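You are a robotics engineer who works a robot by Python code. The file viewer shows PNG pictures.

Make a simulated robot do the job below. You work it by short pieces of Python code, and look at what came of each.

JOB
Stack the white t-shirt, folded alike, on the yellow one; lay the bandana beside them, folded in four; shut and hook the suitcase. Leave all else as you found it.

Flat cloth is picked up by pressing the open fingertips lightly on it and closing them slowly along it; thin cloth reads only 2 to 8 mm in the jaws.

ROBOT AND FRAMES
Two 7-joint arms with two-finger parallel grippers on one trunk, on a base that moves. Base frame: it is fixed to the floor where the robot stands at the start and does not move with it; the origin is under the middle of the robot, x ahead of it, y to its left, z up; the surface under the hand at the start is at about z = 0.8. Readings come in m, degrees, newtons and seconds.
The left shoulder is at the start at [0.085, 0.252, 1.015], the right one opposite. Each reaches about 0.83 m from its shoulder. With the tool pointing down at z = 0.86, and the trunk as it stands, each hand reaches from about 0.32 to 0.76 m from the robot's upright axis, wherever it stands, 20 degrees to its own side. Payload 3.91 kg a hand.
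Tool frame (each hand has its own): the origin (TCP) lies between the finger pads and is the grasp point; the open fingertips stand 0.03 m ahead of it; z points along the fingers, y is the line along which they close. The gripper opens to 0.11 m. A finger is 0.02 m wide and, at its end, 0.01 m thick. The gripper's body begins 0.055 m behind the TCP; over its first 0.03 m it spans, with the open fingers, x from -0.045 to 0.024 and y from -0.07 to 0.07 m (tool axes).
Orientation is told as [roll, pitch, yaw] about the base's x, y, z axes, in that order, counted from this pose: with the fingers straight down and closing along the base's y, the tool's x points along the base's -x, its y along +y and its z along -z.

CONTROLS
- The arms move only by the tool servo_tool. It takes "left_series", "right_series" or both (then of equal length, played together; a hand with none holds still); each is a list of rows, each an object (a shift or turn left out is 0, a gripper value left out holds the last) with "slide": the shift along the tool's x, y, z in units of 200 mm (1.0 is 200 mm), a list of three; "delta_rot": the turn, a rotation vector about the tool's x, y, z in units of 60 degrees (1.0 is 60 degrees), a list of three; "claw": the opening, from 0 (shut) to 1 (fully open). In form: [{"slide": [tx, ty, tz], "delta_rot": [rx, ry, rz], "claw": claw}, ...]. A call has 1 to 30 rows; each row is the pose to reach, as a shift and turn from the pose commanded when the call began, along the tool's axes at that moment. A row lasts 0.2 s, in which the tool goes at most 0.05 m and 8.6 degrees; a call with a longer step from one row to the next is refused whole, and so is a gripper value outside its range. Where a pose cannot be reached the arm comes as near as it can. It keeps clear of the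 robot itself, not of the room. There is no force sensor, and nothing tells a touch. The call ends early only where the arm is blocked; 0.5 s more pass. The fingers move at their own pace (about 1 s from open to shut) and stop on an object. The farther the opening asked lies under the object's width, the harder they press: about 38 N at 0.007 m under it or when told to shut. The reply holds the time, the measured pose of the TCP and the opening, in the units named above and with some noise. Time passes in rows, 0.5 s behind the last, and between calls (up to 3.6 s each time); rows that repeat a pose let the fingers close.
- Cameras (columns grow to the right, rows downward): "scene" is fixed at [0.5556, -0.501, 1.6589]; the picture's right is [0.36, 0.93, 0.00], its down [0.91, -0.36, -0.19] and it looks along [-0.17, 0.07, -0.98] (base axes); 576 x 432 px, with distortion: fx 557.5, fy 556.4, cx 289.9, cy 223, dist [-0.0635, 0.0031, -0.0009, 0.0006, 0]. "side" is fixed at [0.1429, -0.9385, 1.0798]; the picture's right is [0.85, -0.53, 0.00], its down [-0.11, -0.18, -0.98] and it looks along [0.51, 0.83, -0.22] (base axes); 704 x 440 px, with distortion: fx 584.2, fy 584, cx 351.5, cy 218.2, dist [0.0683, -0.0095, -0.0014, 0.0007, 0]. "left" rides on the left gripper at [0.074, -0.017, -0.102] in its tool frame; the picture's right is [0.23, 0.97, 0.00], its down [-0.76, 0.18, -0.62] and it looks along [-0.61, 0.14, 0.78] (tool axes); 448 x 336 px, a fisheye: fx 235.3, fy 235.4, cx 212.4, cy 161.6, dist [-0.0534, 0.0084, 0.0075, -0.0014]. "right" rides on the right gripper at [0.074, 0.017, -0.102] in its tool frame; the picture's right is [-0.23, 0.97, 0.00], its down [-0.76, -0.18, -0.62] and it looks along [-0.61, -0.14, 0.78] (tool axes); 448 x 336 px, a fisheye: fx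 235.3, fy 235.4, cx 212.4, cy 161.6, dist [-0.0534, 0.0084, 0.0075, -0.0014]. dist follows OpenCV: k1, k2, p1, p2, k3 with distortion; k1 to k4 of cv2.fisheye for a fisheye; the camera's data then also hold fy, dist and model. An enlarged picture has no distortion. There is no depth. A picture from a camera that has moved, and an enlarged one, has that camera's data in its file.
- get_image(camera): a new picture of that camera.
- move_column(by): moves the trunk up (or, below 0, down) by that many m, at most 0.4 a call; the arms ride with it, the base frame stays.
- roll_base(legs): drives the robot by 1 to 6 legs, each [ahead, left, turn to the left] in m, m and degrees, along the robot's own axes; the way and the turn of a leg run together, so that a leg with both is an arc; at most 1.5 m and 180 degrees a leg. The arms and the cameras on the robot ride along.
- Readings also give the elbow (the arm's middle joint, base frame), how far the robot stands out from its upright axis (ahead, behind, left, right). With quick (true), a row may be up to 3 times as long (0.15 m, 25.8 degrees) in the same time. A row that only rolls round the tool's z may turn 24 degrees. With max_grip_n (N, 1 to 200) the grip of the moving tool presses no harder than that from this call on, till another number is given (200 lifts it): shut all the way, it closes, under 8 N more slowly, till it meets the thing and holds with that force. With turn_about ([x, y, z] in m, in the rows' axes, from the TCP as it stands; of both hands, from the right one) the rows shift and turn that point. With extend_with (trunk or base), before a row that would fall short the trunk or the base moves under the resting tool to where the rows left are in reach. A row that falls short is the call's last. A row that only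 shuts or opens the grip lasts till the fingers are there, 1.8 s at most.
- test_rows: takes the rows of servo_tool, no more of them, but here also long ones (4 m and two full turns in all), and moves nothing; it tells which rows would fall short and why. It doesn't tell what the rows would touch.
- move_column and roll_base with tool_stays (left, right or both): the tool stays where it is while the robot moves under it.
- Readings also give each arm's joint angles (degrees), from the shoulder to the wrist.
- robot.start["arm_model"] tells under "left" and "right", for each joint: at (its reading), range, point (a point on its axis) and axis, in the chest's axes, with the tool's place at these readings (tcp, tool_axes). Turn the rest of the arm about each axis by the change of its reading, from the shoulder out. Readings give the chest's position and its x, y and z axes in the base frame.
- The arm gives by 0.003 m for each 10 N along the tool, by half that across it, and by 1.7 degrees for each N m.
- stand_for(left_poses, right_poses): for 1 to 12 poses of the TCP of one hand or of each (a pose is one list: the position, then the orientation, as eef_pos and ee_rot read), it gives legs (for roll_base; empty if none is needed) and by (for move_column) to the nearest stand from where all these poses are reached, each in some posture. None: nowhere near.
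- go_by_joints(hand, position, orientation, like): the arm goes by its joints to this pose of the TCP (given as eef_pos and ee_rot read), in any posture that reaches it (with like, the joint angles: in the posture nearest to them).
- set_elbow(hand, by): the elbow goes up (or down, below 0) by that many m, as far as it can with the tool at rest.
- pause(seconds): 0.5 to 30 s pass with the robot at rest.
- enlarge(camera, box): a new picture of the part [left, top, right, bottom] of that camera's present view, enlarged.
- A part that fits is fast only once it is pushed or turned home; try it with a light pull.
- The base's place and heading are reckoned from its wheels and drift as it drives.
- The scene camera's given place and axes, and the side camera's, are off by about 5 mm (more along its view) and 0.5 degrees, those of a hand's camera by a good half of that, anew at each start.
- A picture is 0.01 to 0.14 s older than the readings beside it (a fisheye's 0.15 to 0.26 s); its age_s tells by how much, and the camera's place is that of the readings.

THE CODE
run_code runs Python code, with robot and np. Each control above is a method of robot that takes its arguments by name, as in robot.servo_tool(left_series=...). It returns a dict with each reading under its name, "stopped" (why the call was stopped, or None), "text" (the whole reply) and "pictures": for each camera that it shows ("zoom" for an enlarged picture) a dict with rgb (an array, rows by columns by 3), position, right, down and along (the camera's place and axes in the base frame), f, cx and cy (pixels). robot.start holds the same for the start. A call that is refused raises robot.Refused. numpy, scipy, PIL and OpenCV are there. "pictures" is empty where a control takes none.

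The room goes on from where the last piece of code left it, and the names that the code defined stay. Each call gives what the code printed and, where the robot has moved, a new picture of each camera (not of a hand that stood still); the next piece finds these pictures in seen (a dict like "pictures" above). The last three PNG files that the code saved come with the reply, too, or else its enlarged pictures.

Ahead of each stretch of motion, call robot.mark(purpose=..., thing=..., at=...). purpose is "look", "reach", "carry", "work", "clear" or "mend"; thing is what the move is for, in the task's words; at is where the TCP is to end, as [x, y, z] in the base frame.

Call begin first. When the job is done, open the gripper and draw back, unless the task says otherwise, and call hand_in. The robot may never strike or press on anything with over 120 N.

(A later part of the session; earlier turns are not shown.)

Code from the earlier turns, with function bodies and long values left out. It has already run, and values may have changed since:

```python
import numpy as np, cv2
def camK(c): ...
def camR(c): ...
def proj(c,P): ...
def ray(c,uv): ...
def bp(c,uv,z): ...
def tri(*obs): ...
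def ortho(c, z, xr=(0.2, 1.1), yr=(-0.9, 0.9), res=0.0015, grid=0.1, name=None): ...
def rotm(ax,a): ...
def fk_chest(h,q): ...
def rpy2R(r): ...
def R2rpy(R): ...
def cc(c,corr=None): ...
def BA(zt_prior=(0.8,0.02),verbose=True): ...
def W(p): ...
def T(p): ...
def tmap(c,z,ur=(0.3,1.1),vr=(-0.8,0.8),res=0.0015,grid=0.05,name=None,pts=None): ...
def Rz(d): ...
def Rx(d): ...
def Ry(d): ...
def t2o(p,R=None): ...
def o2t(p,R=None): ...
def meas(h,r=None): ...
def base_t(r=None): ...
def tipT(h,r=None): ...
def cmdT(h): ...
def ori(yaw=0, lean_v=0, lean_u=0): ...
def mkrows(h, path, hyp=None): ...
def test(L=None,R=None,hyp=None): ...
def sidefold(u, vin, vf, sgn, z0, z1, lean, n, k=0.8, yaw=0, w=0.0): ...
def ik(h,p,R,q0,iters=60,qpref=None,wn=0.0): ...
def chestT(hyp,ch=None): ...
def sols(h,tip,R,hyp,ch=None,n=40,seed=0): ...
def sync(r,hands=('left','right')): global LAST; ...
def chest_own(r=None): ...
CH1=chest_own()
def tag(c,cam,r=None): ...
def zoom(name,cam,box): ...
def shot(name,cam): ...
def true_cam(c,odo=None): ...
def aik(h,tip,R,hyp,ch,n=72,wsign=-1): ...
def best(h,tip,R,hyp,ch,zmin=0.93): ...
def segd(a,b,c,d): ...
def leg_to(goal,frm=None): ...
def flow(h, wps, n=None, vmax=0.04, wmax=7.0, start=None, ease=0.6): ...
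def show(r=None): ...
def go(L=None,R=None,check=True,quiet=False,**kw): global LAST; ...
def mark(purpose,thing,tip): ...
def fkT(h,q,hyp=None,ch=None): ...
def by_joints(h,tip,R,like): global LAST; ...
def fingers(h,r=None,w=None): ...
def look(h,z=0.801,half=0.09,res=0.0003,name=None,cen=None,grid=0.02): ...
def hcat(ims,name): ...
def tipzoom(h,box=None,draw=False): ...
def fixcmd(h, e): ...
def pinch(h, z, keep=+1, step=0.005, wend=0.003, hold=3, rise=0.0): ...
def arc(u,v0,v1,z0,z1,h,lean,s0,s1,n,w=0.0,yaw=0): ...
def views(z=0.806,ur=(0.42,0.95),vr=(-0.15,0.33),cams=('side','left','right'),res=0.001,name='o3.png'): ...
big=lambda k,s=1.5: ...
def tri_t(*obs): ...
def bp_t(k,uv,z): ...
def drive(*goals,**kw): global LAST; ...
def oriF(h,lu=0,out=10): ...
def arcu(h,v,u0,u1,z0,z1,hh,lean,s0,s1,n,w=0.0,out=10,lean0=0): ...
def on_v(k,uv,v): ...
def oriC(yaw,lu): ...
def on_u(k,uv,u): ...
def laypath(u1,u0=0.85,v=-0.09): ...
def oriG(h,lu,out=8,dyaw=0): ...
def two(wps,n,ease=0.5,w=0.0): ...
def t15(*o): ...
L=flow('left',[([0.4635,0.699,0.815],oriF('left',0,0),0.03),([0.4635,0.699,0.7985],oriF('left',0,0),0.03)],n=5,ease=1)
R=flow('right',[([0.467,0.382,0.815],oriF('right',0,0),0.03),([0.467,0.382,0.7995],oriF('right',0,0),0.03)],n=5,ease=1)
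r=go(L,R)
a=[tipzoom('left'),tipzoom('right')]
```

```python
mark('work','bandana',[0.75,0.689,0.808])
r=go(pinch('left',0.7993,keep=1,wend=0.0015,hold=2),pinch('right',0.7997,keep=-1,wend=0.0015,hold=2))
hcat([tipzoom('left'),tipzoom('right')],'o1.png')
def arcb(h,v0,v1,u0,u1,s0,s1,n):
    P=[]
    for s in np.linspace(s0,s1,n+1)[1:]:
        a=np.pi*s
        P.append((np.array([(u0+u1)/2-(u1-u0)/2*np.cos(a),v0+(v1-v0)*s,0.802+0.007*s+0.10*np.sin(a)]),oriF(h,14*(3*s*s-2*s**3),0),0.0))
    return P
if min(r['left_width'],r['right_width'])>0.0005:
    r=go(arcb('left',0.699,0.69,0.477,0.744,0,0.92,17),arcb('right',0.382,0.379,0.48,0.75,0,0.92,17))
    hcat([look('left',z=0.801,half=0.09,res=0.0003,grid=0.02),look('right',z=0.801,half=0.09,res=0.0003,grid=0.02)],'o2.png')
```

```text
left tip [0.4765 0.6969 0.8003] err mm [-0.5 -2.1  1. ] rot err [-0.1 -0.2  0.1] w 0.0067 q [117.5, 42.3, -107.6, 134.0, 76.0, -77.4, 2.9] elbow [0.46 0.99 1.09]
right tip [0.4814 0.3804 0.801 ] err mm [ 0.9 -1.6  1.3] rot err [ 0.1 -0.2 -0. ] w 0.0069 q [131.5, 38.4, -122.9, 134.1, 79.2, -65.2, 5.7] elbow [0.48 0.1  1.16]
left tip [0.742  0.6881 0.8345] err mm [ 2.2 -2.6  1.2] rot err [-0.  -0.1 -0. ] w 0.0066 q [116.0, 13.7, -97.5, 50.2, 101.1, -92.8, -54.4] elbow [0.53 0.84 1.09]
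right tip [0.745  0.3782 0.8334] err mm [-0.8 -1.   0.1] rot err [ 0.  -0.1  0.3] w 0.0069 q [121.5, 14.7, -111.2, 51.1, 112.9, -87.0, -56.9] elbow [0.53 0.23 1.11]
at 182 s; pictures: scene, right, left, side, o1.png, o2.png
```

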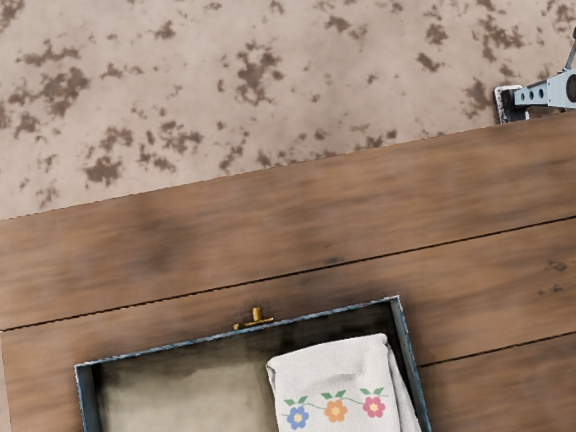

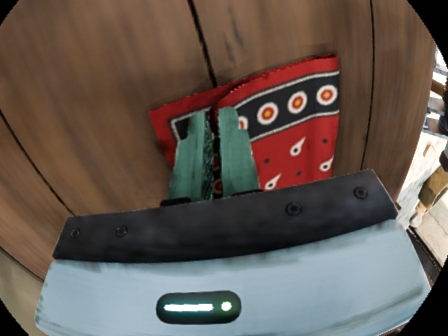

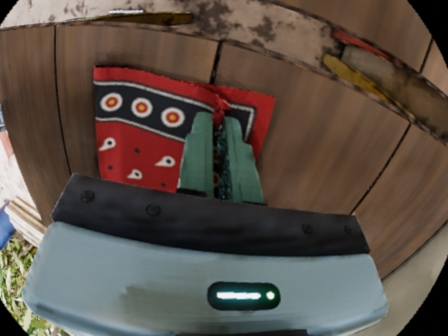

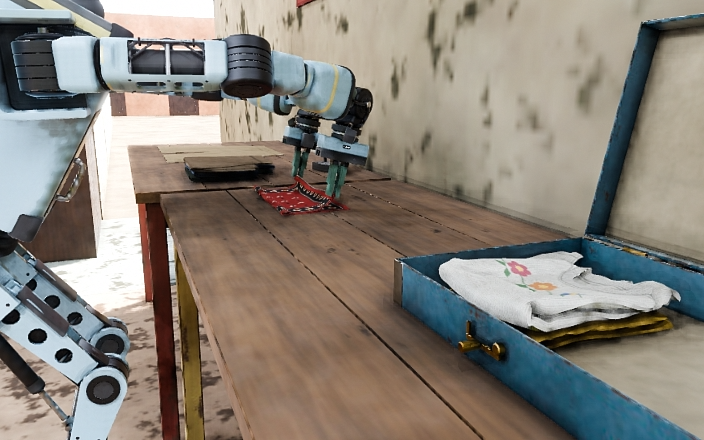

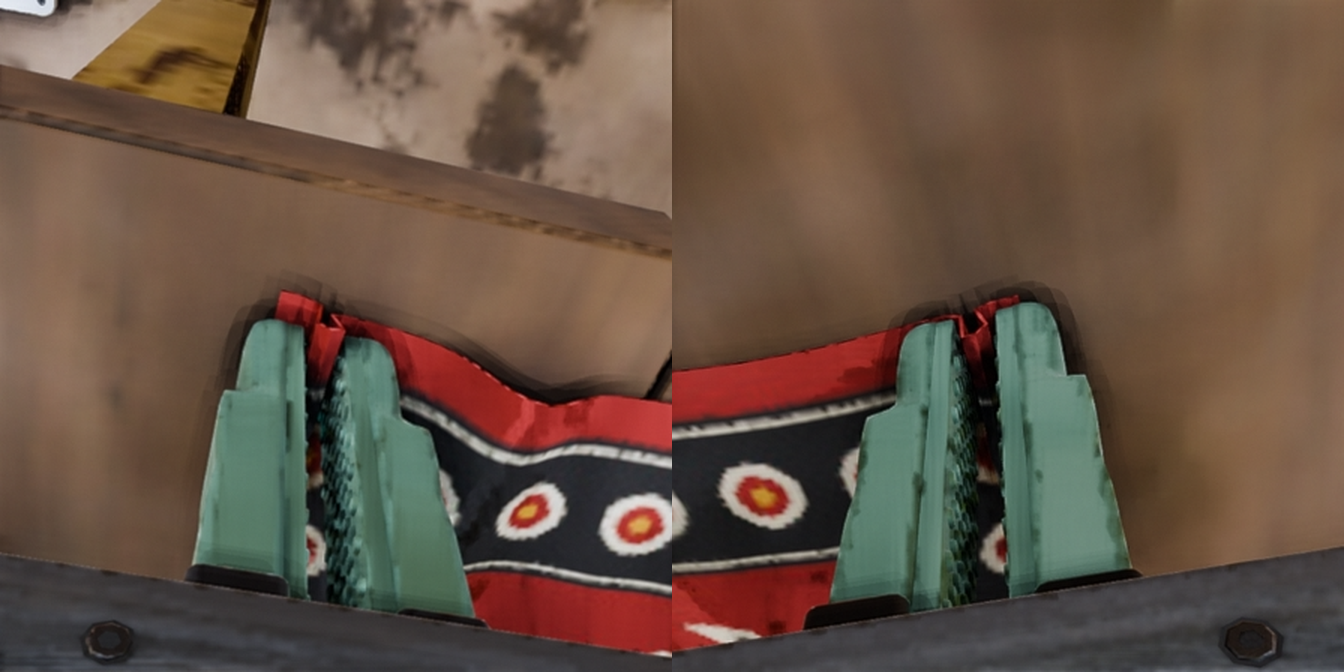

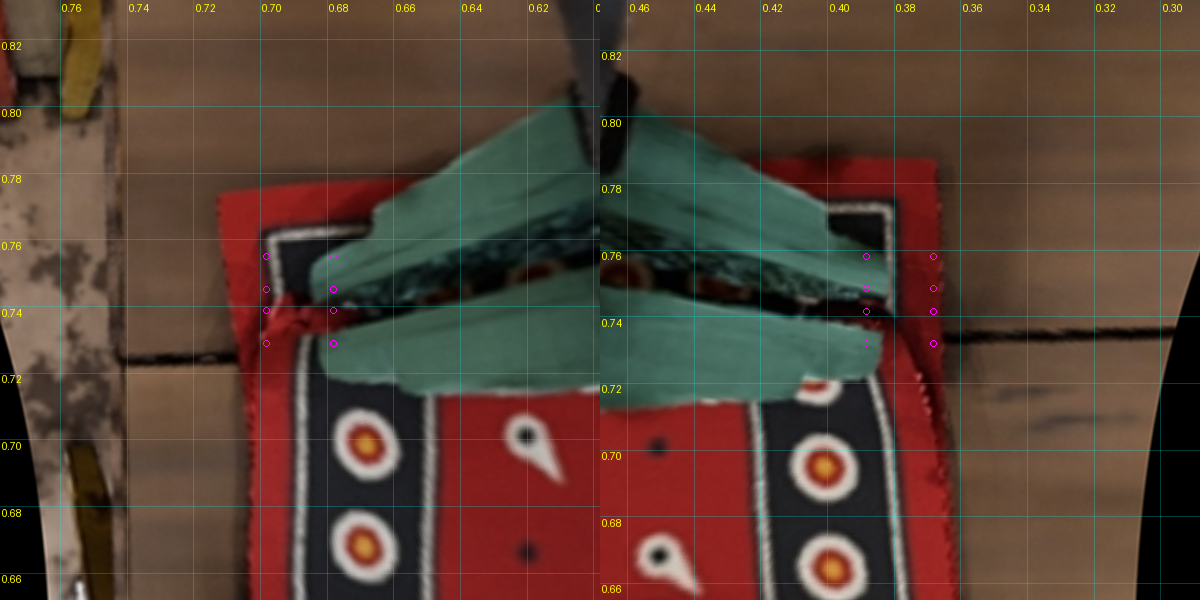

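```python
P={}
for h,u,v in(('left',0.735,0.697),('right',0.751,0.381)):
    a=flow(h,[([u,v,0.809],oriF(h,14,0),0.0)],n=3)
    for du,z,lu,w in[(0.002,0.8085,11,0.012),(0.006,0.808,7,0.02),(0.012,0.807,3,0.02),(0.021,0.8062,0,0.02),(0.031,0.8058,0,0.02),(0.042,0.8058,-2,0.02),(0.053,0.8058,-4,0.02),(0.062,0.808,-6,0.02),(0.065,0.82,-6,0.02),(0.062,0.845,-6,0.02),(0.052,0.868,-5,0.02),(0.045,0.878,-4,0.02)]:
        a.append((np.array([u+du,v,z]),oriF(h,lu,0),w))
    P[h]=a
r=go(P['left'],P['right'])
hcat([tipzoom('left',[60,0,400,220]),tipzoom('right',[40,0,380,220])],'o2.png')
views(z=0.803,ur=(0.55,0.87),vr=(0.3,0.78),cams=('left','right'),res=0.0007)
zoom('c','side',[240,170,370,230]);big('c',1).save('o1.png')
```

```text
left tip [0.7795 0.6952 0.8784] err mm [-0.5 -1.8  0.4] rot err [-0.2  0.1  0.1] w 0.0196 q [122.8, 20.3, -99.5, 64.3, 94.2, -81.3, -46.6] elbow [0.52 0.88 1.13]
right tip [0.7957 0.3801 0.8791] err mm [-0.3 -0.9  1.1] rot err [0.2 0.  0.1] w 0.0198 q [129.4, 18.0, -114.0, 60.1, 106.8, -74.2, -51.3] elbow [0.53 0.21 1.16]
at 185 s; pictures: scene, right, left, side, o2.png, o3.png, o1.png
```

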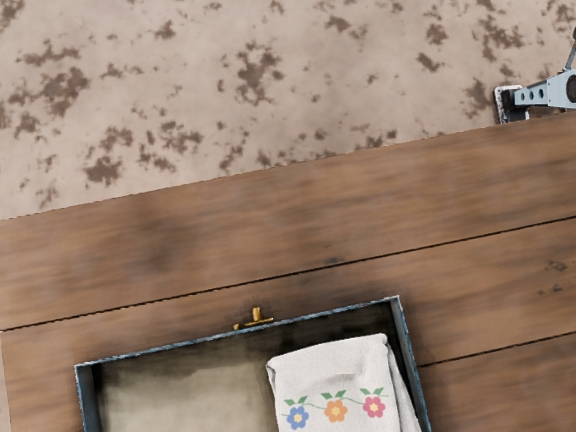

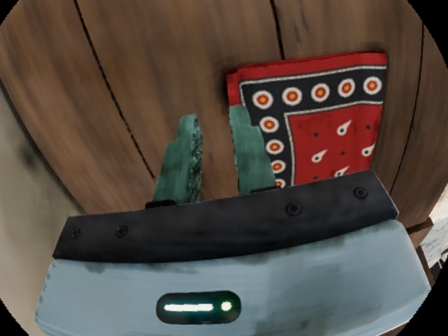

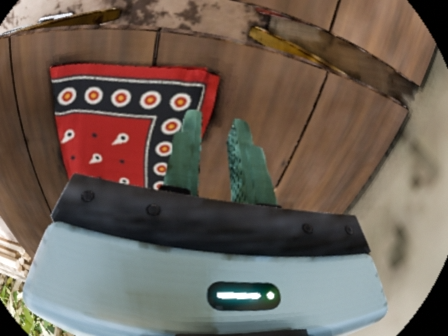

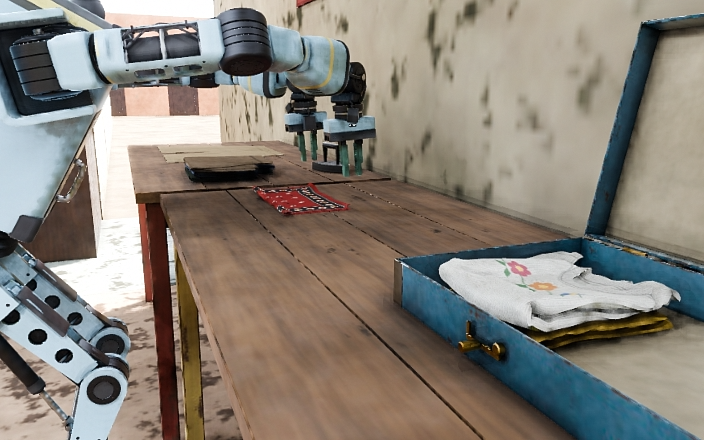

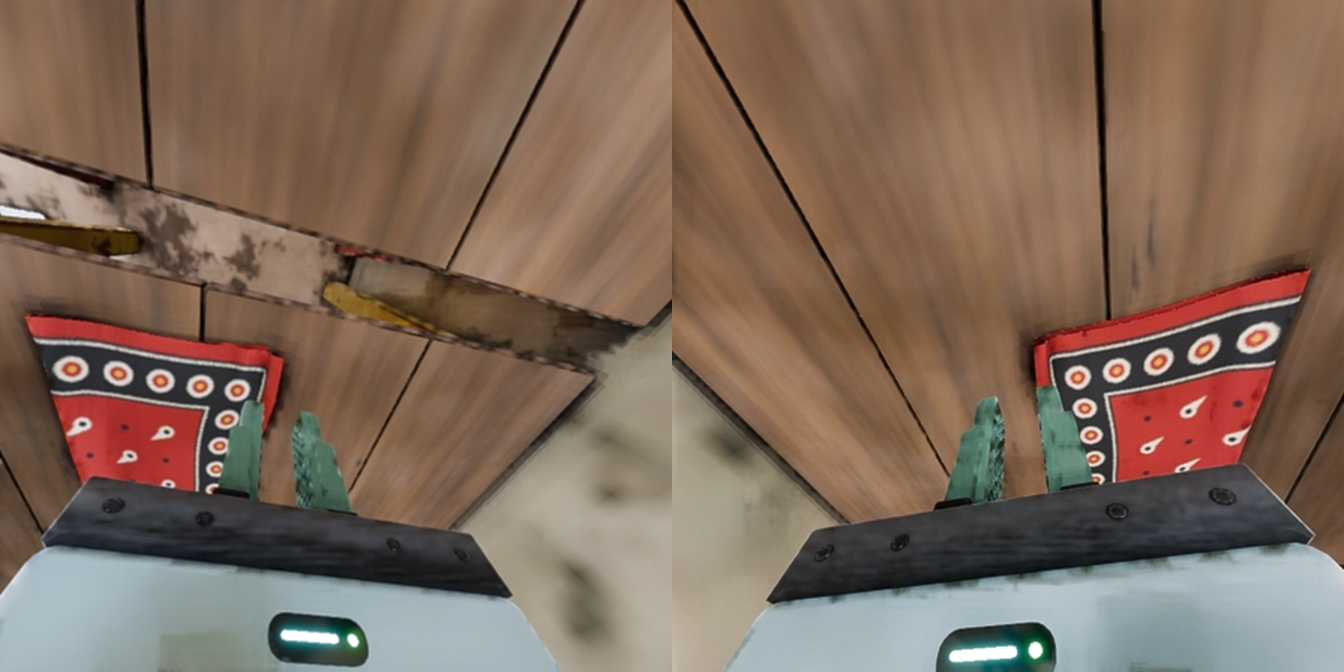

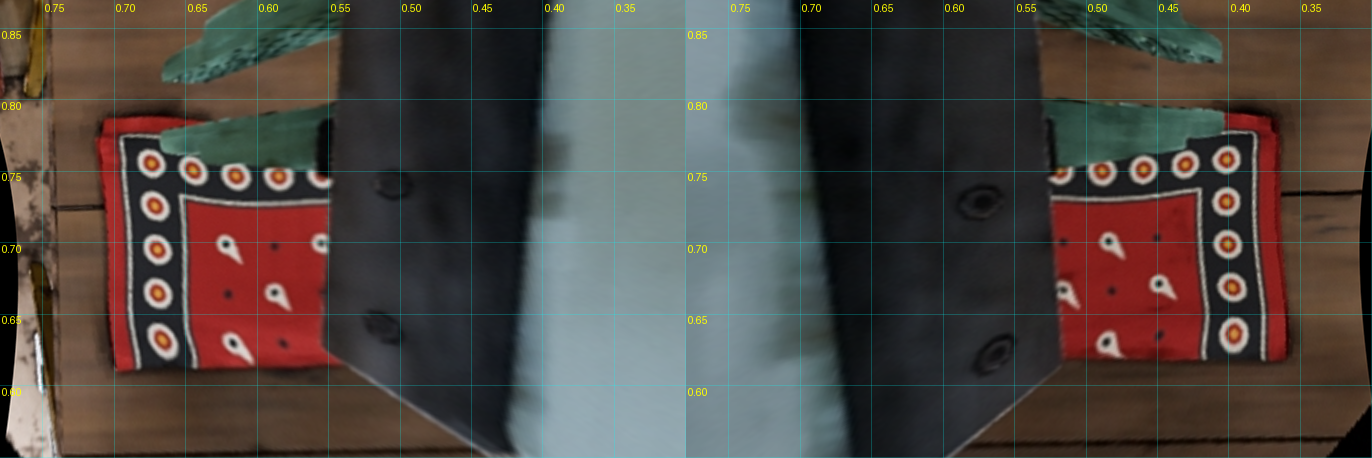

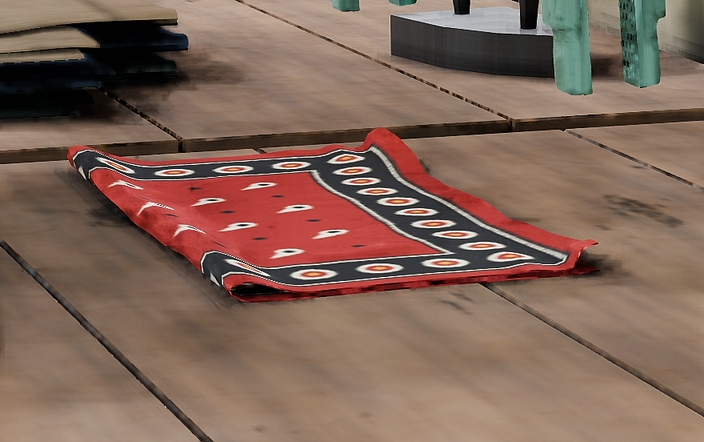

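```python
mark('reach','bandana',[0.635,0.385,0.803])
r=robot.move_column(by=0.13);sync(r);print(r['text']);CH2=chest_own()
def oriE(h,th,lean=0,out=8):
    # hands side by side along the direction th (0 = along v, left hand at +v); lean is across that line
    return Rz(th)@oriF(h,lean,out)
def pair(c,th,hw,lean=0,out=8,w=0.0):
    d=Rz(th)@np.array([0,1.,0])
    return (np.array(c)+hw*d,oriE('left',th,lean,out),w),(np.array(c)-hw*d,oriE('right',th,lean,out),w)
res=[]
for u0 in(0.16,0.2,0.24):
  for v0 in(0.45,0.5,0.55,0.6,0.65):
    for ph in(-20,-30,-40,-50):
        hyp=np.array([u0,v0,ph]);m=[]
        for c,th in(([0.704,0.39,0.803],-90),([0.68,0.42,1.0],-90),([0.66,0.42,1.14],-80)):
            a,b=pair(c,th,0.069);m+=[best('left',*a[:2],hyp,CH2)[0],best('right',*b[:2],hyp,CH2)[0]]
        res.append((round(min(m),1),u0,v0,ph,np.round(m)))
res.sort(key=lambda x:-x[0])
for x in res[:12]:print(x)
```

```text
time: 187.2
left_eef_pos: [0.8934, 0.5428, 1.0362]
left_ee_rot: [3.8, -0.2, -100.5]
left_width: 0.0196
left_joint angles: [89.8, 5.3, -62.3, 34.0, 60.7, -92.6, -65.9]
left_elbow: [0.6089, 0.698, 1.2058]
right_eef_pos: [0.8525, 0.2277, 1.0352]
right_ee_rot: [-3.7, -0.1, 79.8]
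right_width: 0.0198
right_joint angles: [94.0, -0.7, -65.1, 16.4, 63.5, -87.6, -74.4]
right_elbow: [0.5299, 0.2284, 1.2319]
trunk travel left (down, up): [-0.504, 0.01]
robot x, y, heading: [0.2325, 0.5042, -10.2]
stands out: [0.714, 0.28, 0.335, 0.316]
chest position: [0.2223, 0.5055, 1.2549]
chest axes: [[0.9705, -0.1716, -0.1692], [0.1741, 0.9847, 0.0], [0.1666, -0.0294, 0.9856]]
(np.float64(20.3), 0.24, 0.5, -30, array([27., 20., 37., 21., 31., 25.]))
(np.float64(20.2), 0.24, 0.45, -20, array([20., 24., 36., 23., 31., 27.]))
(np.float64(17.0), 0.24, 0.6, -40, array([17., 20., 36., 24., 31., 28.]))
(np.float64(15.0), 0.24, 0.55, -40, array([33., 15., 37., 17., 30., 22.]))
(np.float64(12.9), 0.24, 0.45, -30, array([40., 13., 37., 13., 30., 17.]))
(np.float64(12.6), 0.24, 0.55, -30, array([13., 27., 36., 28., 32., 32.]))
(np.float64(12.2), 0.2, 0.5, -30, array([12., 14., 36., 17., 30., 21.]))
(np.float64(10.3), 0.24, 0.65, -50, array([20., 10., 36., 18., 30., 22.]))
(np.float64(9.3), 0.24, 0.5, -40, array([47.,  9., 37., 11., 29., 15.]))
(np.float64(7.2), 0.2, 0.45, -30, array([25.,  7., 36.,  9., 28., 14.]))
(np.float64(7.2), 0.24, 0.5, -20, array([ 7., 31., 36., 31., 32., 34.]))
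(np.float64(7.2), 0.24, 0.6, -50, array([37.,  7., 38., 13., 29., 17.]))
at 187 s; pictures: scene, right, left, side
```

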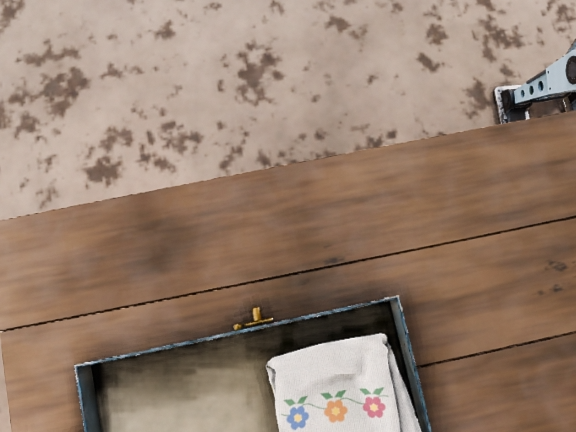

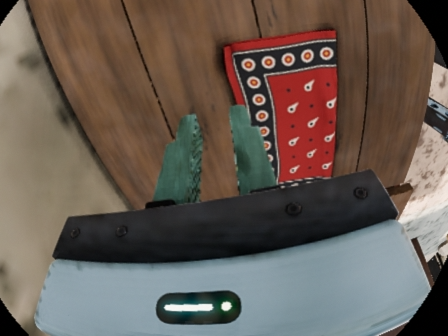

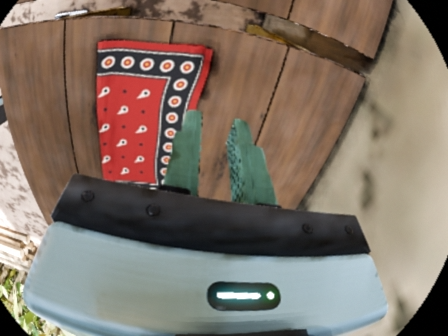

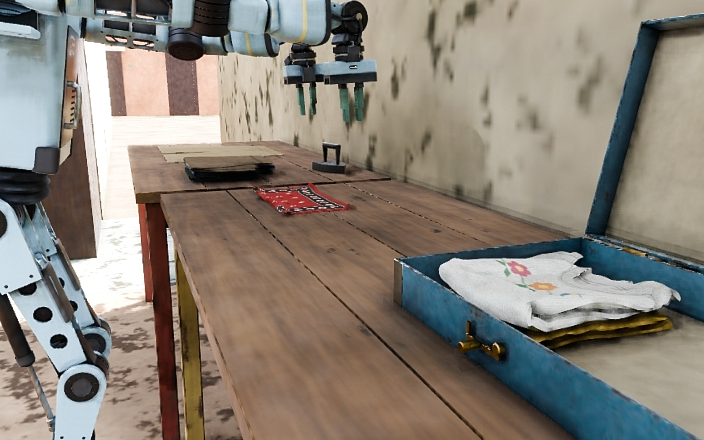

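```python
zoom('c','side',[0,120,220,440]);big('c',1.3).save('o1.png');shot('sd','side')
print(base_t())
print(on_v('sd',[[20,205],[42,235],[60,290],[85,345],[107,380],[58,172],[80,100]],0.538-0.13)-[0.1366,0,0])
print(on_v('sd',[[50,230],[65,255],[90,305],[110,335]],0.538+0.11)-[0.1366,0,0])
print('yellow leg',on_u('sd',[[180,260],[198,430],[186,430]],0.42))
```

```text
[0.1367 0.5381 0.3   ]
[[-0.0209  0.408   0.8495]
 [ 0.0099  0.408   0.7858]
 [ 0.0302  0.408   0.6664]
 [ 0.0654  0.408   0.5377]
 [ 0.1013  0.408   0.4488]
 [ 0.051   0.408   0.9114]
 [ 0.1043  0.408   1.0515]]
[[-0.0024  0.648   0.7425]
 [ 0.0229  0.648   0.6776]
 [ 0.0657  0.648   0.5424]
 [ 0.1045  0.648   0.4551]]
yellow leg [[0.42   0.6033 0.648 ]
 [0.42   0.3808 0.2991]
 [0.42   0.7837 0.0617]]
at 187 s; pictures: o1.png
```

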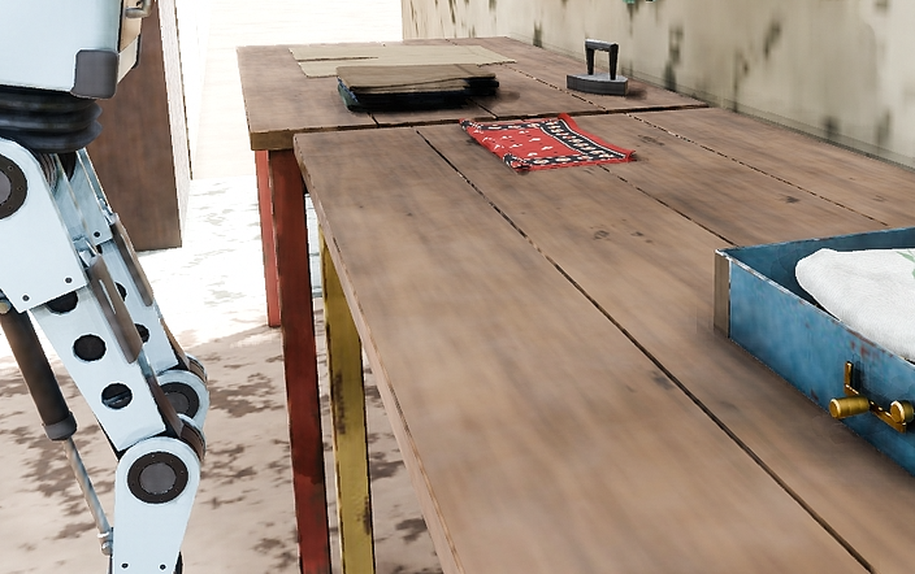

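```python
r=drive([0.232,0.5,-30]);sync(r)
a,b=pair([0.704,0.39,0.84],-90,0.069,w=0.035)
L=flow('left',[([0.81,0.385,0.92],oriE('left',-70,0,6),0.035),a],n=13)
R=flow('right',[([0.64,0.24,0.92],oriE('right',-68,0,6),0.035),b],n=16)
r=go(L,R)
hcat([look('left',z=0.803,half=0.07,res=0.00025,grid=0.01),look('right',z=0.803,half=0.07,res=0.00025,grid=0.01)],'o1.png')
```

```text
stopped in leg 1: the robot was blocked (the scanner: something stands in the base's way); the commanded pose is now the measured one [] base [ 0.1512  0.5349 -5.    ]
left tip [0.8112 0.6324 1.0081] err mm [ 3.4 -0.5  1.8] rot err [-0.  -0.2 -0.1] w 0.0196 q [89.9, 5.3, -62.3, 34.0, 60.7, -92.6, -65.8] elbow [0.51 0.76 1.21]
right tip [0.7977 0.3154 1.0057] err mm [ 2.1 -0.2  0.4] rot err [-0.  -0.3 -0.2] w 0.0198 q [94.0, -0.5, -65.1, 16.8, 63.5, -87.7, -74.1] elbow [0.48 0.29 1.23]
NOT MOVED: left hand would fall short: row 2, 3, 4, 5, 6, 7, 8, 9, 10, 11, 12, 13, 14, 15, 16 (row 2: the arm is stretched; short by 0.011 m and 2.0 degrees; no clear posture reaches the last pose from here; it does with the base 0.071 m ahead and -0.071 to the left and the trunk moved by -0.15; with extend_with the robot looks for a place from which the rows are in reach)
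at 191 s; pictures: scene, right, left, side, o1.png
```

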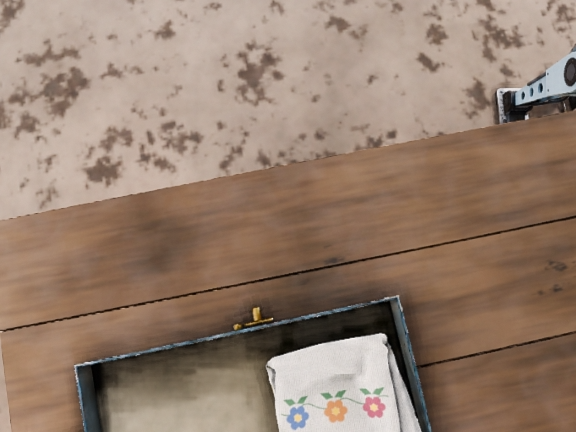

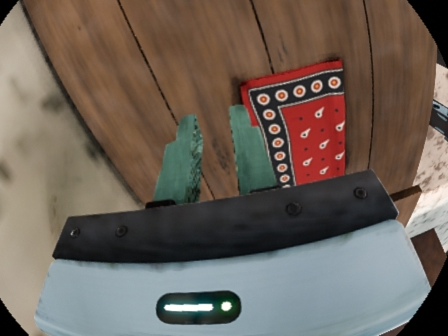

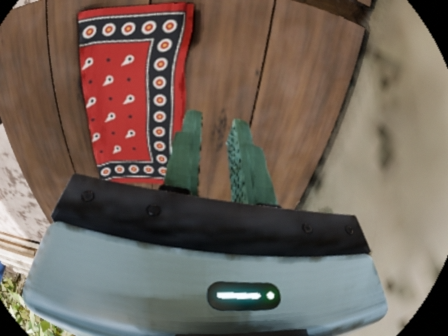

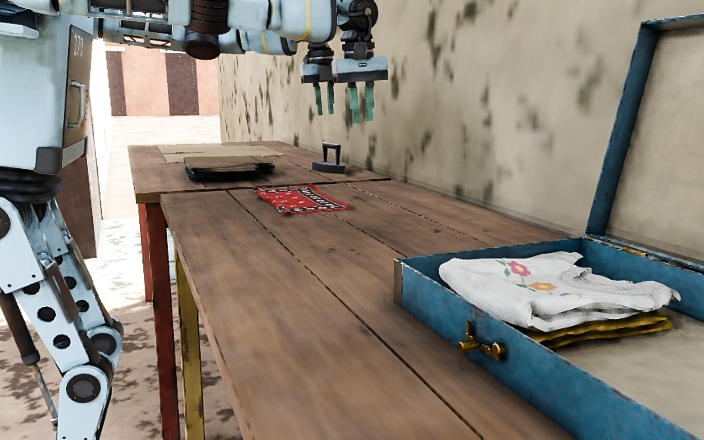

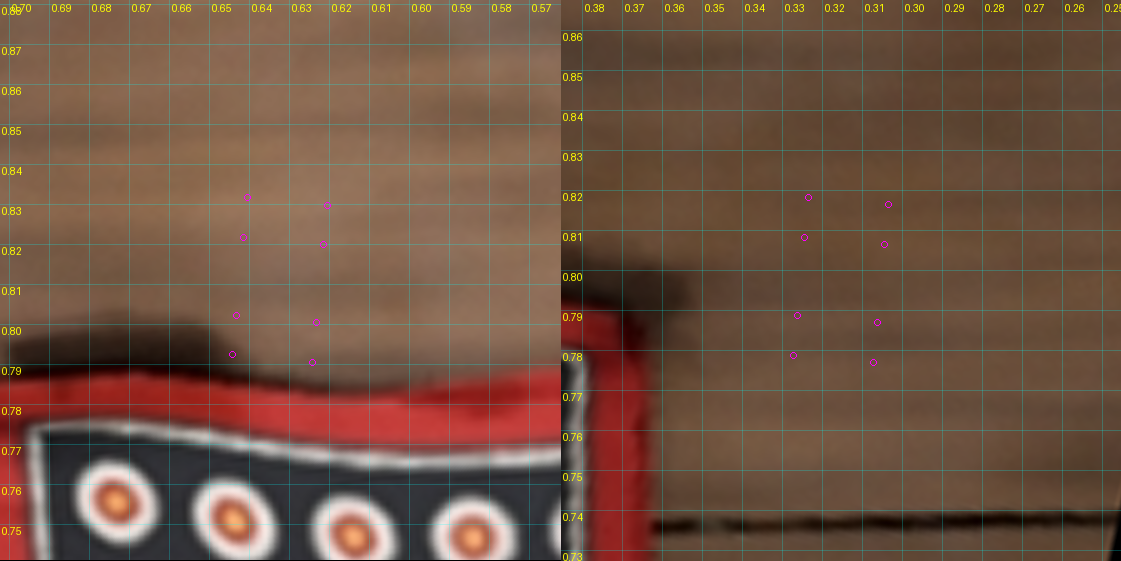

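```python
res=[]
for u0 in(0.22,0.24,0.26):
  for v0 in(0.28,0.32,0.36,0.39):
    for ph in(5,0,-5,-10,-15,-20):
        hyp=np.array([u0,v0,ph]);m=[]
        for c,th in(([0.704,0.39,0.803],-90),([0.68,0.42,1.0],-90),([0.66,0.42,1.14],-80)):
            a,b=pair(c,th,0.069);m+=[best('left',*a[:2],hyp,CH2)[0],best('right',*b[:2],hyp,CH2)[0]]
        res.append((round(min(m),1),u0,v0,ph,np.round(m)))
res.sort(key=lambda x:-x[0])
for x in res[:8]:print(x)
for hyp in([0.24,0.37,-10],[0.24,0.36,-5],[0.24,0.39,-15]):
    seq=[pair(c,th,0.069) for c,th in(([0.704,0.39,0.92],-70),([0.704,0.39,0.84],-90),([0.704,0.39,0.803],-90),([0.68,0.42,1.0],-90),([0.66,0.42,1.14],-80),([0.68,0.4,1.19],-45),([0.7,0.38,1.19],hyp[2]))]
    print(hyp,test([s[0] for s in seq],[s[1] for s in seq],np.array(hyp)))
```

```text
(np.float64(22.0), 0.26, 0.39, -10, array([22., 26., 36., 23., 31., 27.]))
(np.float64(18.3), 0.26, 0.39, -15, array([32., 21., 35., 18., 30., 22.]))
(np.float64(18.0), 0.26, 0.36, -5, array([18., 26., 36., 23., 32., 26.]))
(np.float64(17.9), 0.26, 0.36, -10, array([28., 21., 36., 18., 31., 21.]))
(np.float64(17.7), 0.24, 0.39, -15, array([24., 20., 35., 18., 29., 21.]))
(np.float64(17.6), 0.24, 0.36, -10, array([19., 20., 36., 18., 31., 21.]))
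(np.float64(15.8), 0.26, 0.32, -5, array([25., 19., 36., 16., 31., 19.]))
(np.float64(15.7), 0.24, 0.32, -5, array([16., 18., 35., 16., 29., 19.]))
[0.24, 0.37, -10] every row is in reach
[0.24, 0.36, -5] every row is in reach
[0.24, 0.39, -15] every row is in reach
at 191 s; pictures: scene, side
```

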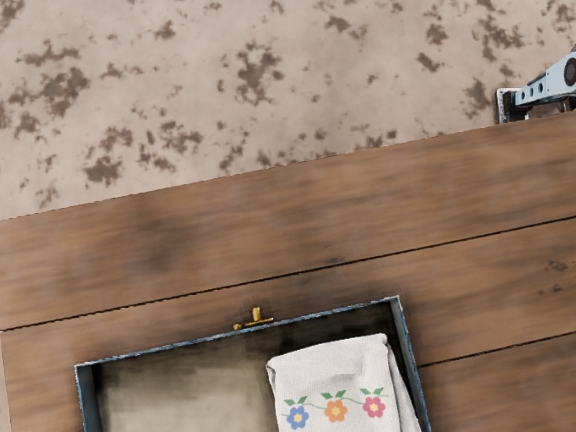

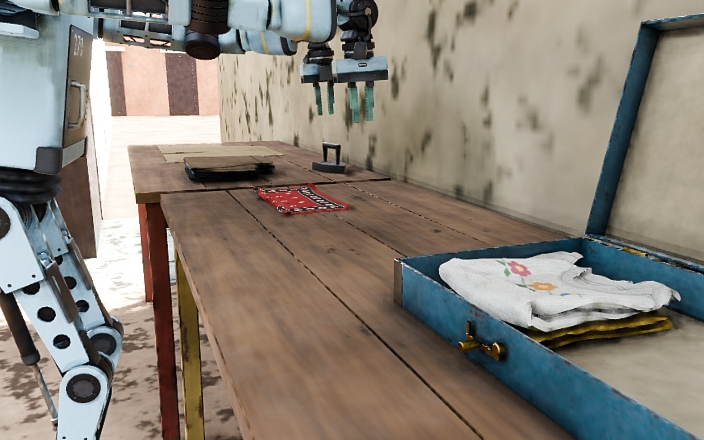

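```python
r=drive([0.155,0.42,-6],[0.24,0.335,-8]);sync(r)
if r['stopped'] is None:
    a,b=pair([0.704,0.39,0.84],-90,0.069,w=0.035)
    L=flow('left',[([0.82,0.40,0.93],oriE('left',-55,0,6),0.035),a],n=17,ease=0.5)
    R=flow('right',[([0.65,0.22,0.93],oriE('right',-60,0,6),0.035),b],n=17,ease=0.5)
    r=go(L,R)
    hcat([look('left',z=0.803,half=0.07,res=0.00025,grid=0.01),look('right',z=0.803,half=0.07,res=0.00025,grid=0.01)],'o1.png')
```

```text
None [] base [ 0.2413  0.3283 -7.9   ]
left tip [0.9024 0.3984 1.0079] err mm [-3.1  6.1 -0.2] rot err [ 0.1 -0.   0.1] w 0.0196 q [89.9, 5.3, -62.3, 34.0, 60.7, -92.6, -65.8] elbow [0.62 0.54 1.21]
right tip [0.8739 0.0824 1.0085] err mm [-2.   6.   2.8] rot err [-0.1  0.   0.2] w 0.0198 q [94.0, -0.5, -65.1, 16.8, 63.5, -87.7, -74.1] elbow [0.55 0.07 1.23]
left tip [0.7726 0.3894 0.84  ] err mm [-0.4 -0.6 -0. ] rot err [0.1 0.1 0.1] w 0.0348 q [70.6, 14.9, -70.5, 59.4, 66.3, -90.3, -131.4] elbow [0.58 0.6  1.1 ]
right tip [0.6337 0.3903 0.8399] err mm [-1.3  0.3 -0.1] rot err [ 0.1 -0.1 -0.1] w 0.035 q [55.0, -6.3, -71.9, 79.9, 34.1, -96.2, 65.7] elbow [0.46 0.12 1.03]
at 198 s; pictures: scene, right, left, side, o1.png
```

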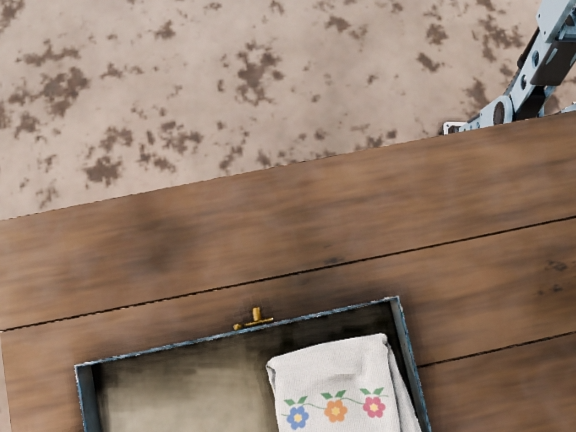

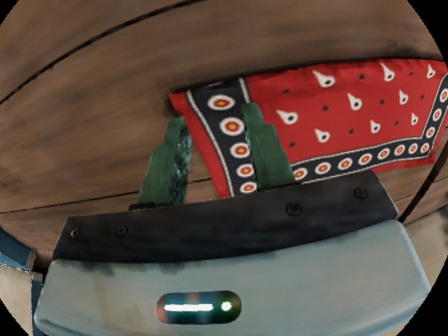

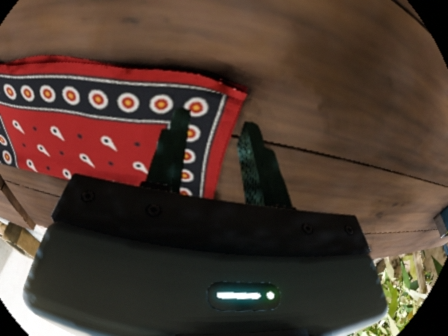

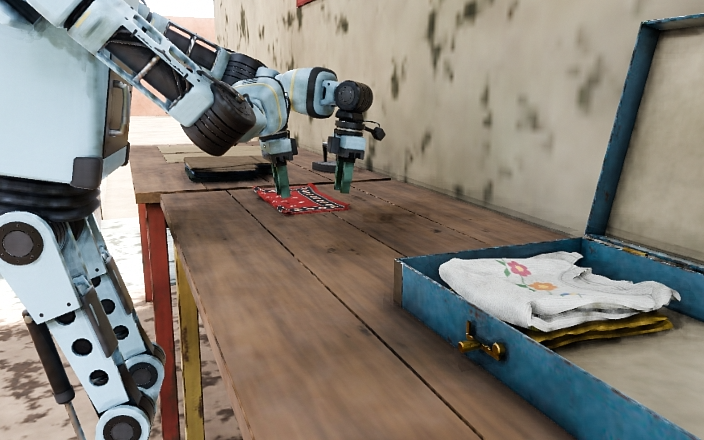

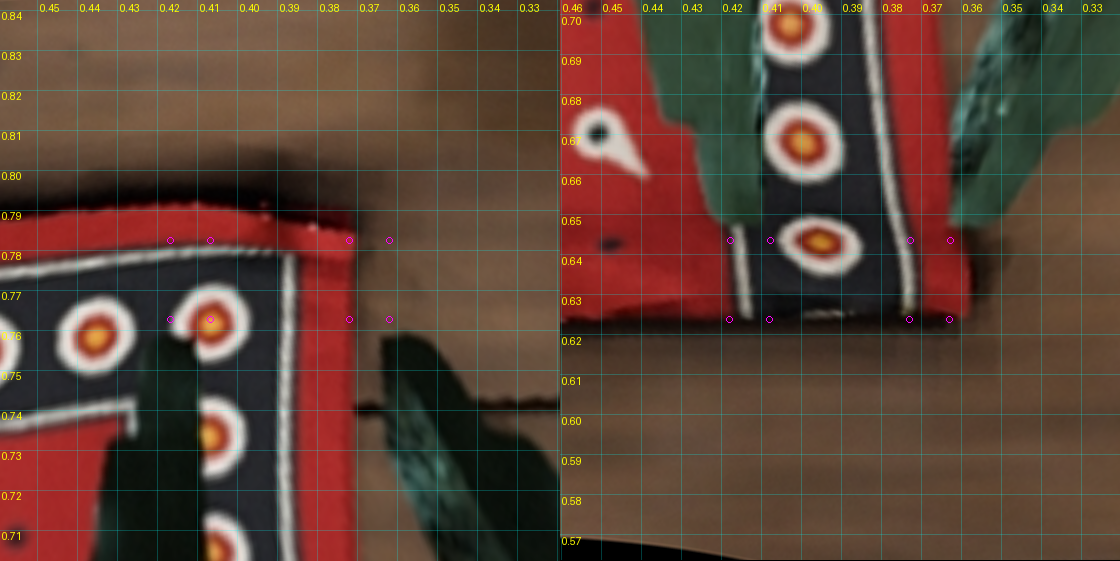

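```python
L=flow('left',[([0.777,0.397,0.82],oriE('left',-90),0.035),([0.777,0.397,0.8015],oriE('left',-90),0.035)],n=5,ease=1)
R=flow('right',[([0.6395,0.3845,0.82],oriE('right',-90),0.035),([0.6395,0.3845,0.8015],oriE('right',-90),0.035)],n=5,ease=1)
r=go(L,R)
a=[tipzoom('left'),tipzoom('right')];hcat(a,'o1.png')
```

```text
left tip [0.7774 0.3964 0.8025] err mm [ 0.4 -0.6  1. ] rot err [0.1 0.  0.2] w 0.0348 q [68.5, 12.8, -71.1, 52.5, 64.9, -85.8, -135.5] elbow [0.58 0.59 1.09]
right tip [0.6409 0.387  0.804 ] err mm [1.4 2.5 2.5] rot err [ 0.1 -0.2 -0.1] w 0.035 q [53.2, -6.5, -73.0, 74.4, 32.4, -90.6, 63.5] elbow [0.46 0.12 1.02]
at 199 s; pictures: scene, right, left, side, o1.png
```

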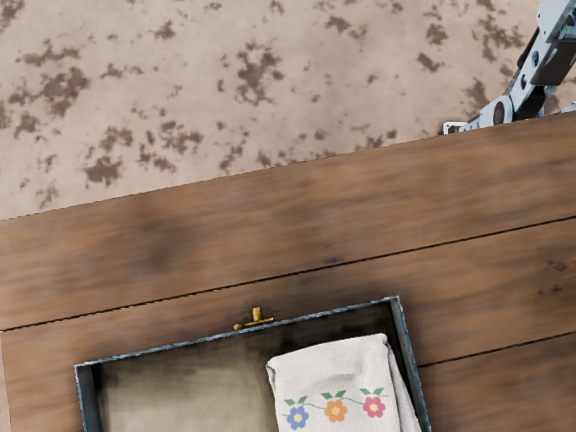

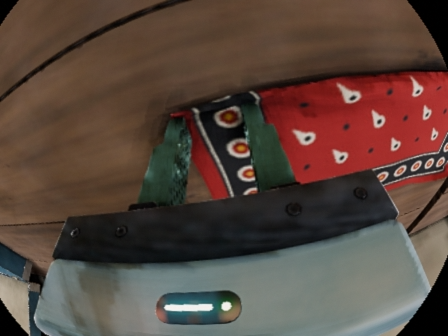

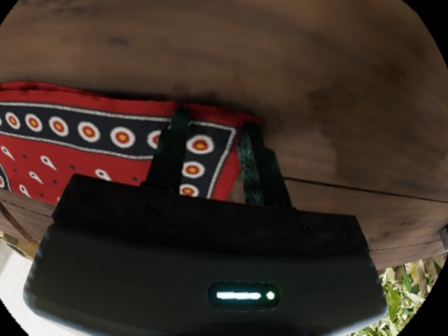

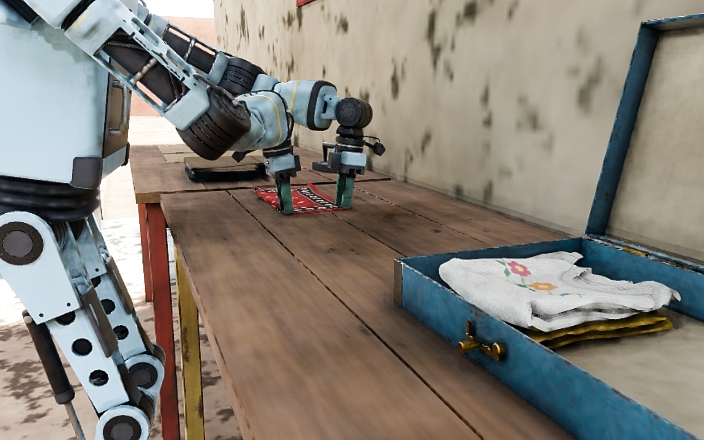

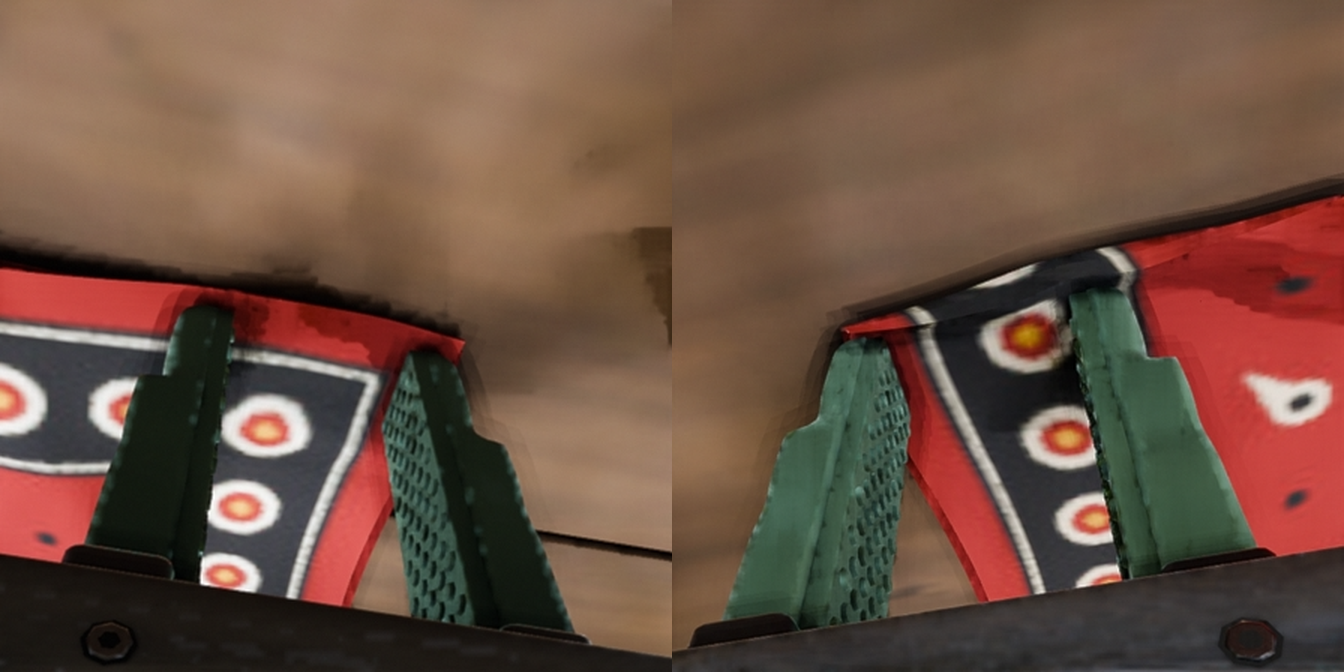

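```python
mark('carry','bandana',[0.72,-0.567,0.815])
r=go(pinch('left',0.8005,keep=-1,wend=0.004,hold=2),pinch('right',0.8017,keep=1,wend=0.004,hold=2))
hcat([tipzoom('left'),tipzoom('right')],'o1.png')
GL=cmdT('left')[0].copy();GR=cmdT('right')[0].copy();print(GL,GR)
if min(r['left_width'],r['right_width'])>0.003:
    L=flow('left',[(GL+[0,0.012,0.05],oriE('left',-90),0.0),(GL+[-0.01,0.04,0.13],oriE('left',-90),0.0)],n=7)
    R=flow('right',[(GR+[0,0.012,0.05],oriE('right',-90),0.0),(GR+[-0.01,0.04,0.13],oriE('right',-90),0.0)],n=7)
    r=go(L,R)
    hcat([tipzoom('left',[40,0,360,220]),tipzoom('right',[100,0,420,220])],'o2.png')
    zoom('c','side',[230,110,390,240]);big('c',1).save('o3.png')
```

```text
left tip [0.7768 0.4085 0.8033] err mm [-0.2 -2.   2.8] rot err [-0.3 -0.1 -0.2] w 0.0072 q [68.0, 15.0, -70.6, 54.7, 65.2, -85.9, -136.1] elbow [0.58 0.6  1.09]
right tip [0.6401 0.399  0.8026] err mm [0.6 1.  0.9] rot err [ 0.1 -0.1  0. ] w 0.0025 q [53.4, -8.7, -73.2, 72.0, 32.0, -90.4, 63.5] elbow [0.46 0.13 1.02]
[0.777  0.4105 0.8005] [0.6395 0.398  0.8017]
at 206 s; pictures: scene, right, left, side, o1.png
```

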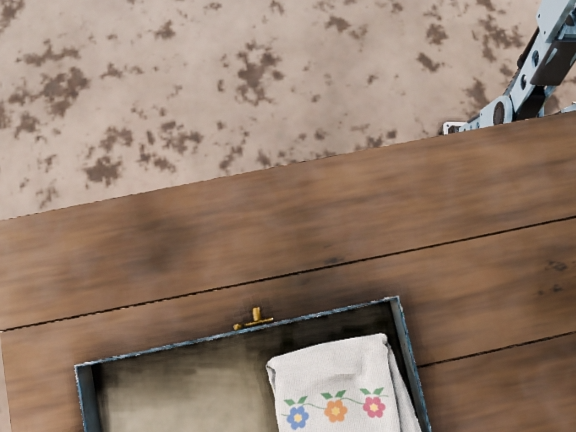

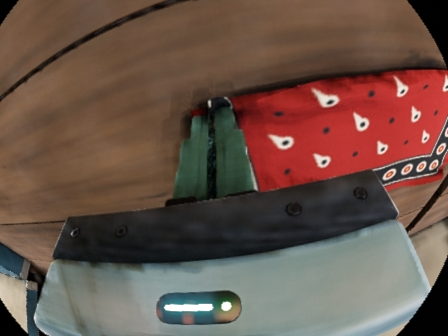

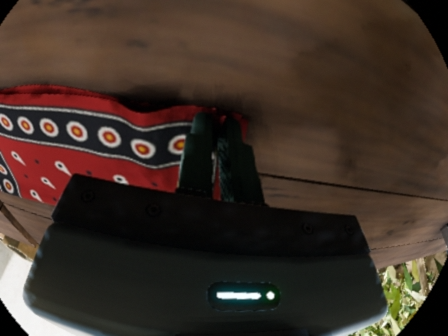

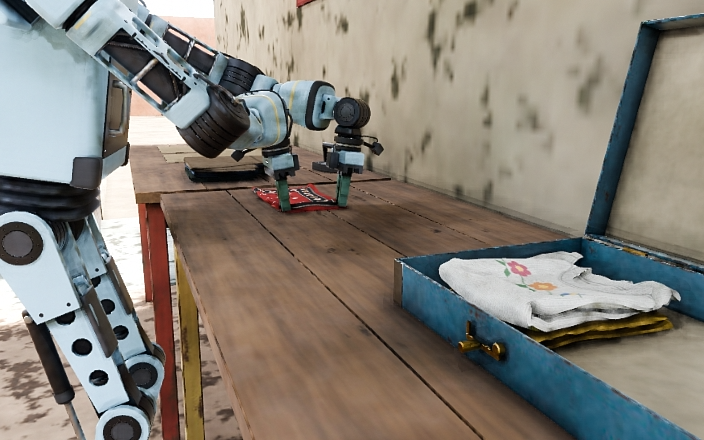

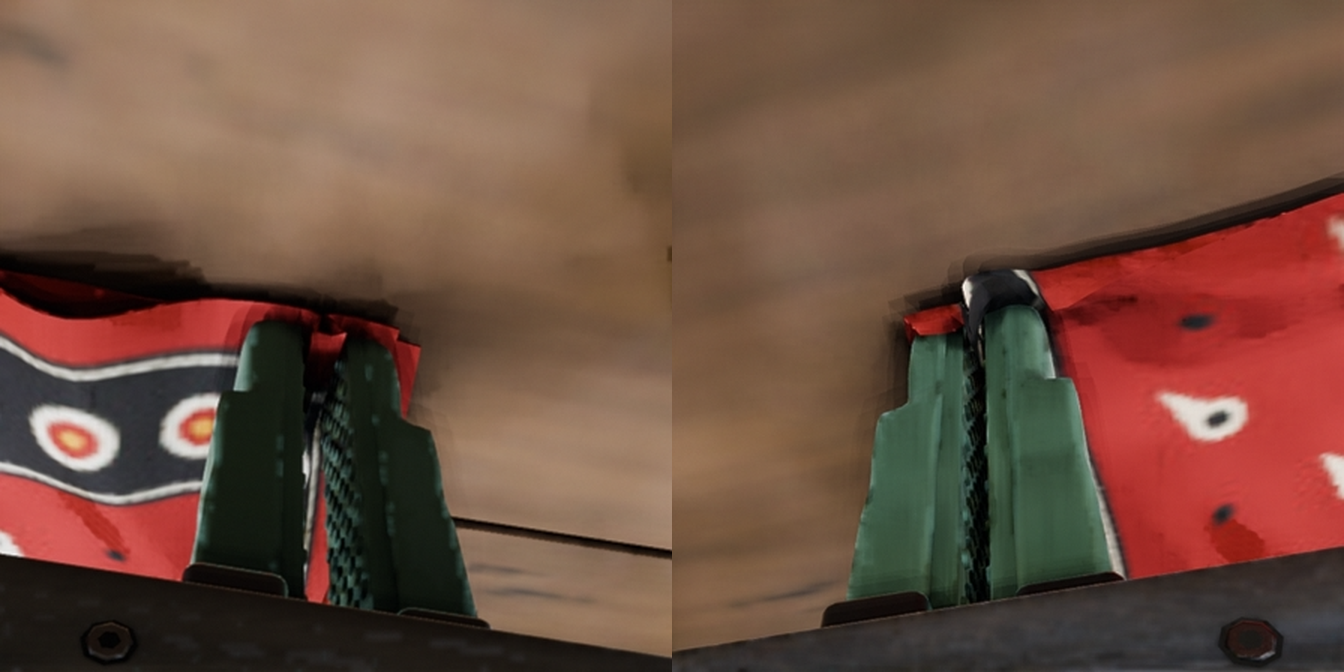

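```python
L=flow('left',[(GL+[0,0.012,0.05],oriE('left',-90),0.0),(GL+[-0.01,0.04,0.13],oriE('left',-90),0.0)],n=7)
R=flow('right',[(GR+[0,0.012,0.05],oriE('right',-90),0.0),(GR+[-0.01,0.04,0.13],oriE('right',-90),0.0)],n=7)
r=go(L,R)
hcat([tipzoom('left',[60,20,330,220]),tipzoom('right',[100,20,400,220])],'o2.png')
zoom('c','side',[240,120,380,230]);big('c',1).save('o3.png')
```

```text
left tip [0.7675 0.4498 0.932 ] err mm [ 0.5 -0.7  1.5] rot err [-0.2 -0.1 -0.1] w 0.0072 q [75.1, 27.6, -67.3, 76.7, 73.0, -99.7, -127.7] elbow [0.59 0.67 1.13]
right tip [0.6315 0.4393 0.9301] err mm [ 2.   1.3 -1.6] rot err [0.1 0.  0. ] w 0.0025 q [66.6, -13.7, -73.2, 79.2, 44.5, -102.9, 73.2] elbow [0.5  0.16 1.08]
at 209 s; pictures: scene, right, left, side, o2.png, o3.png
```

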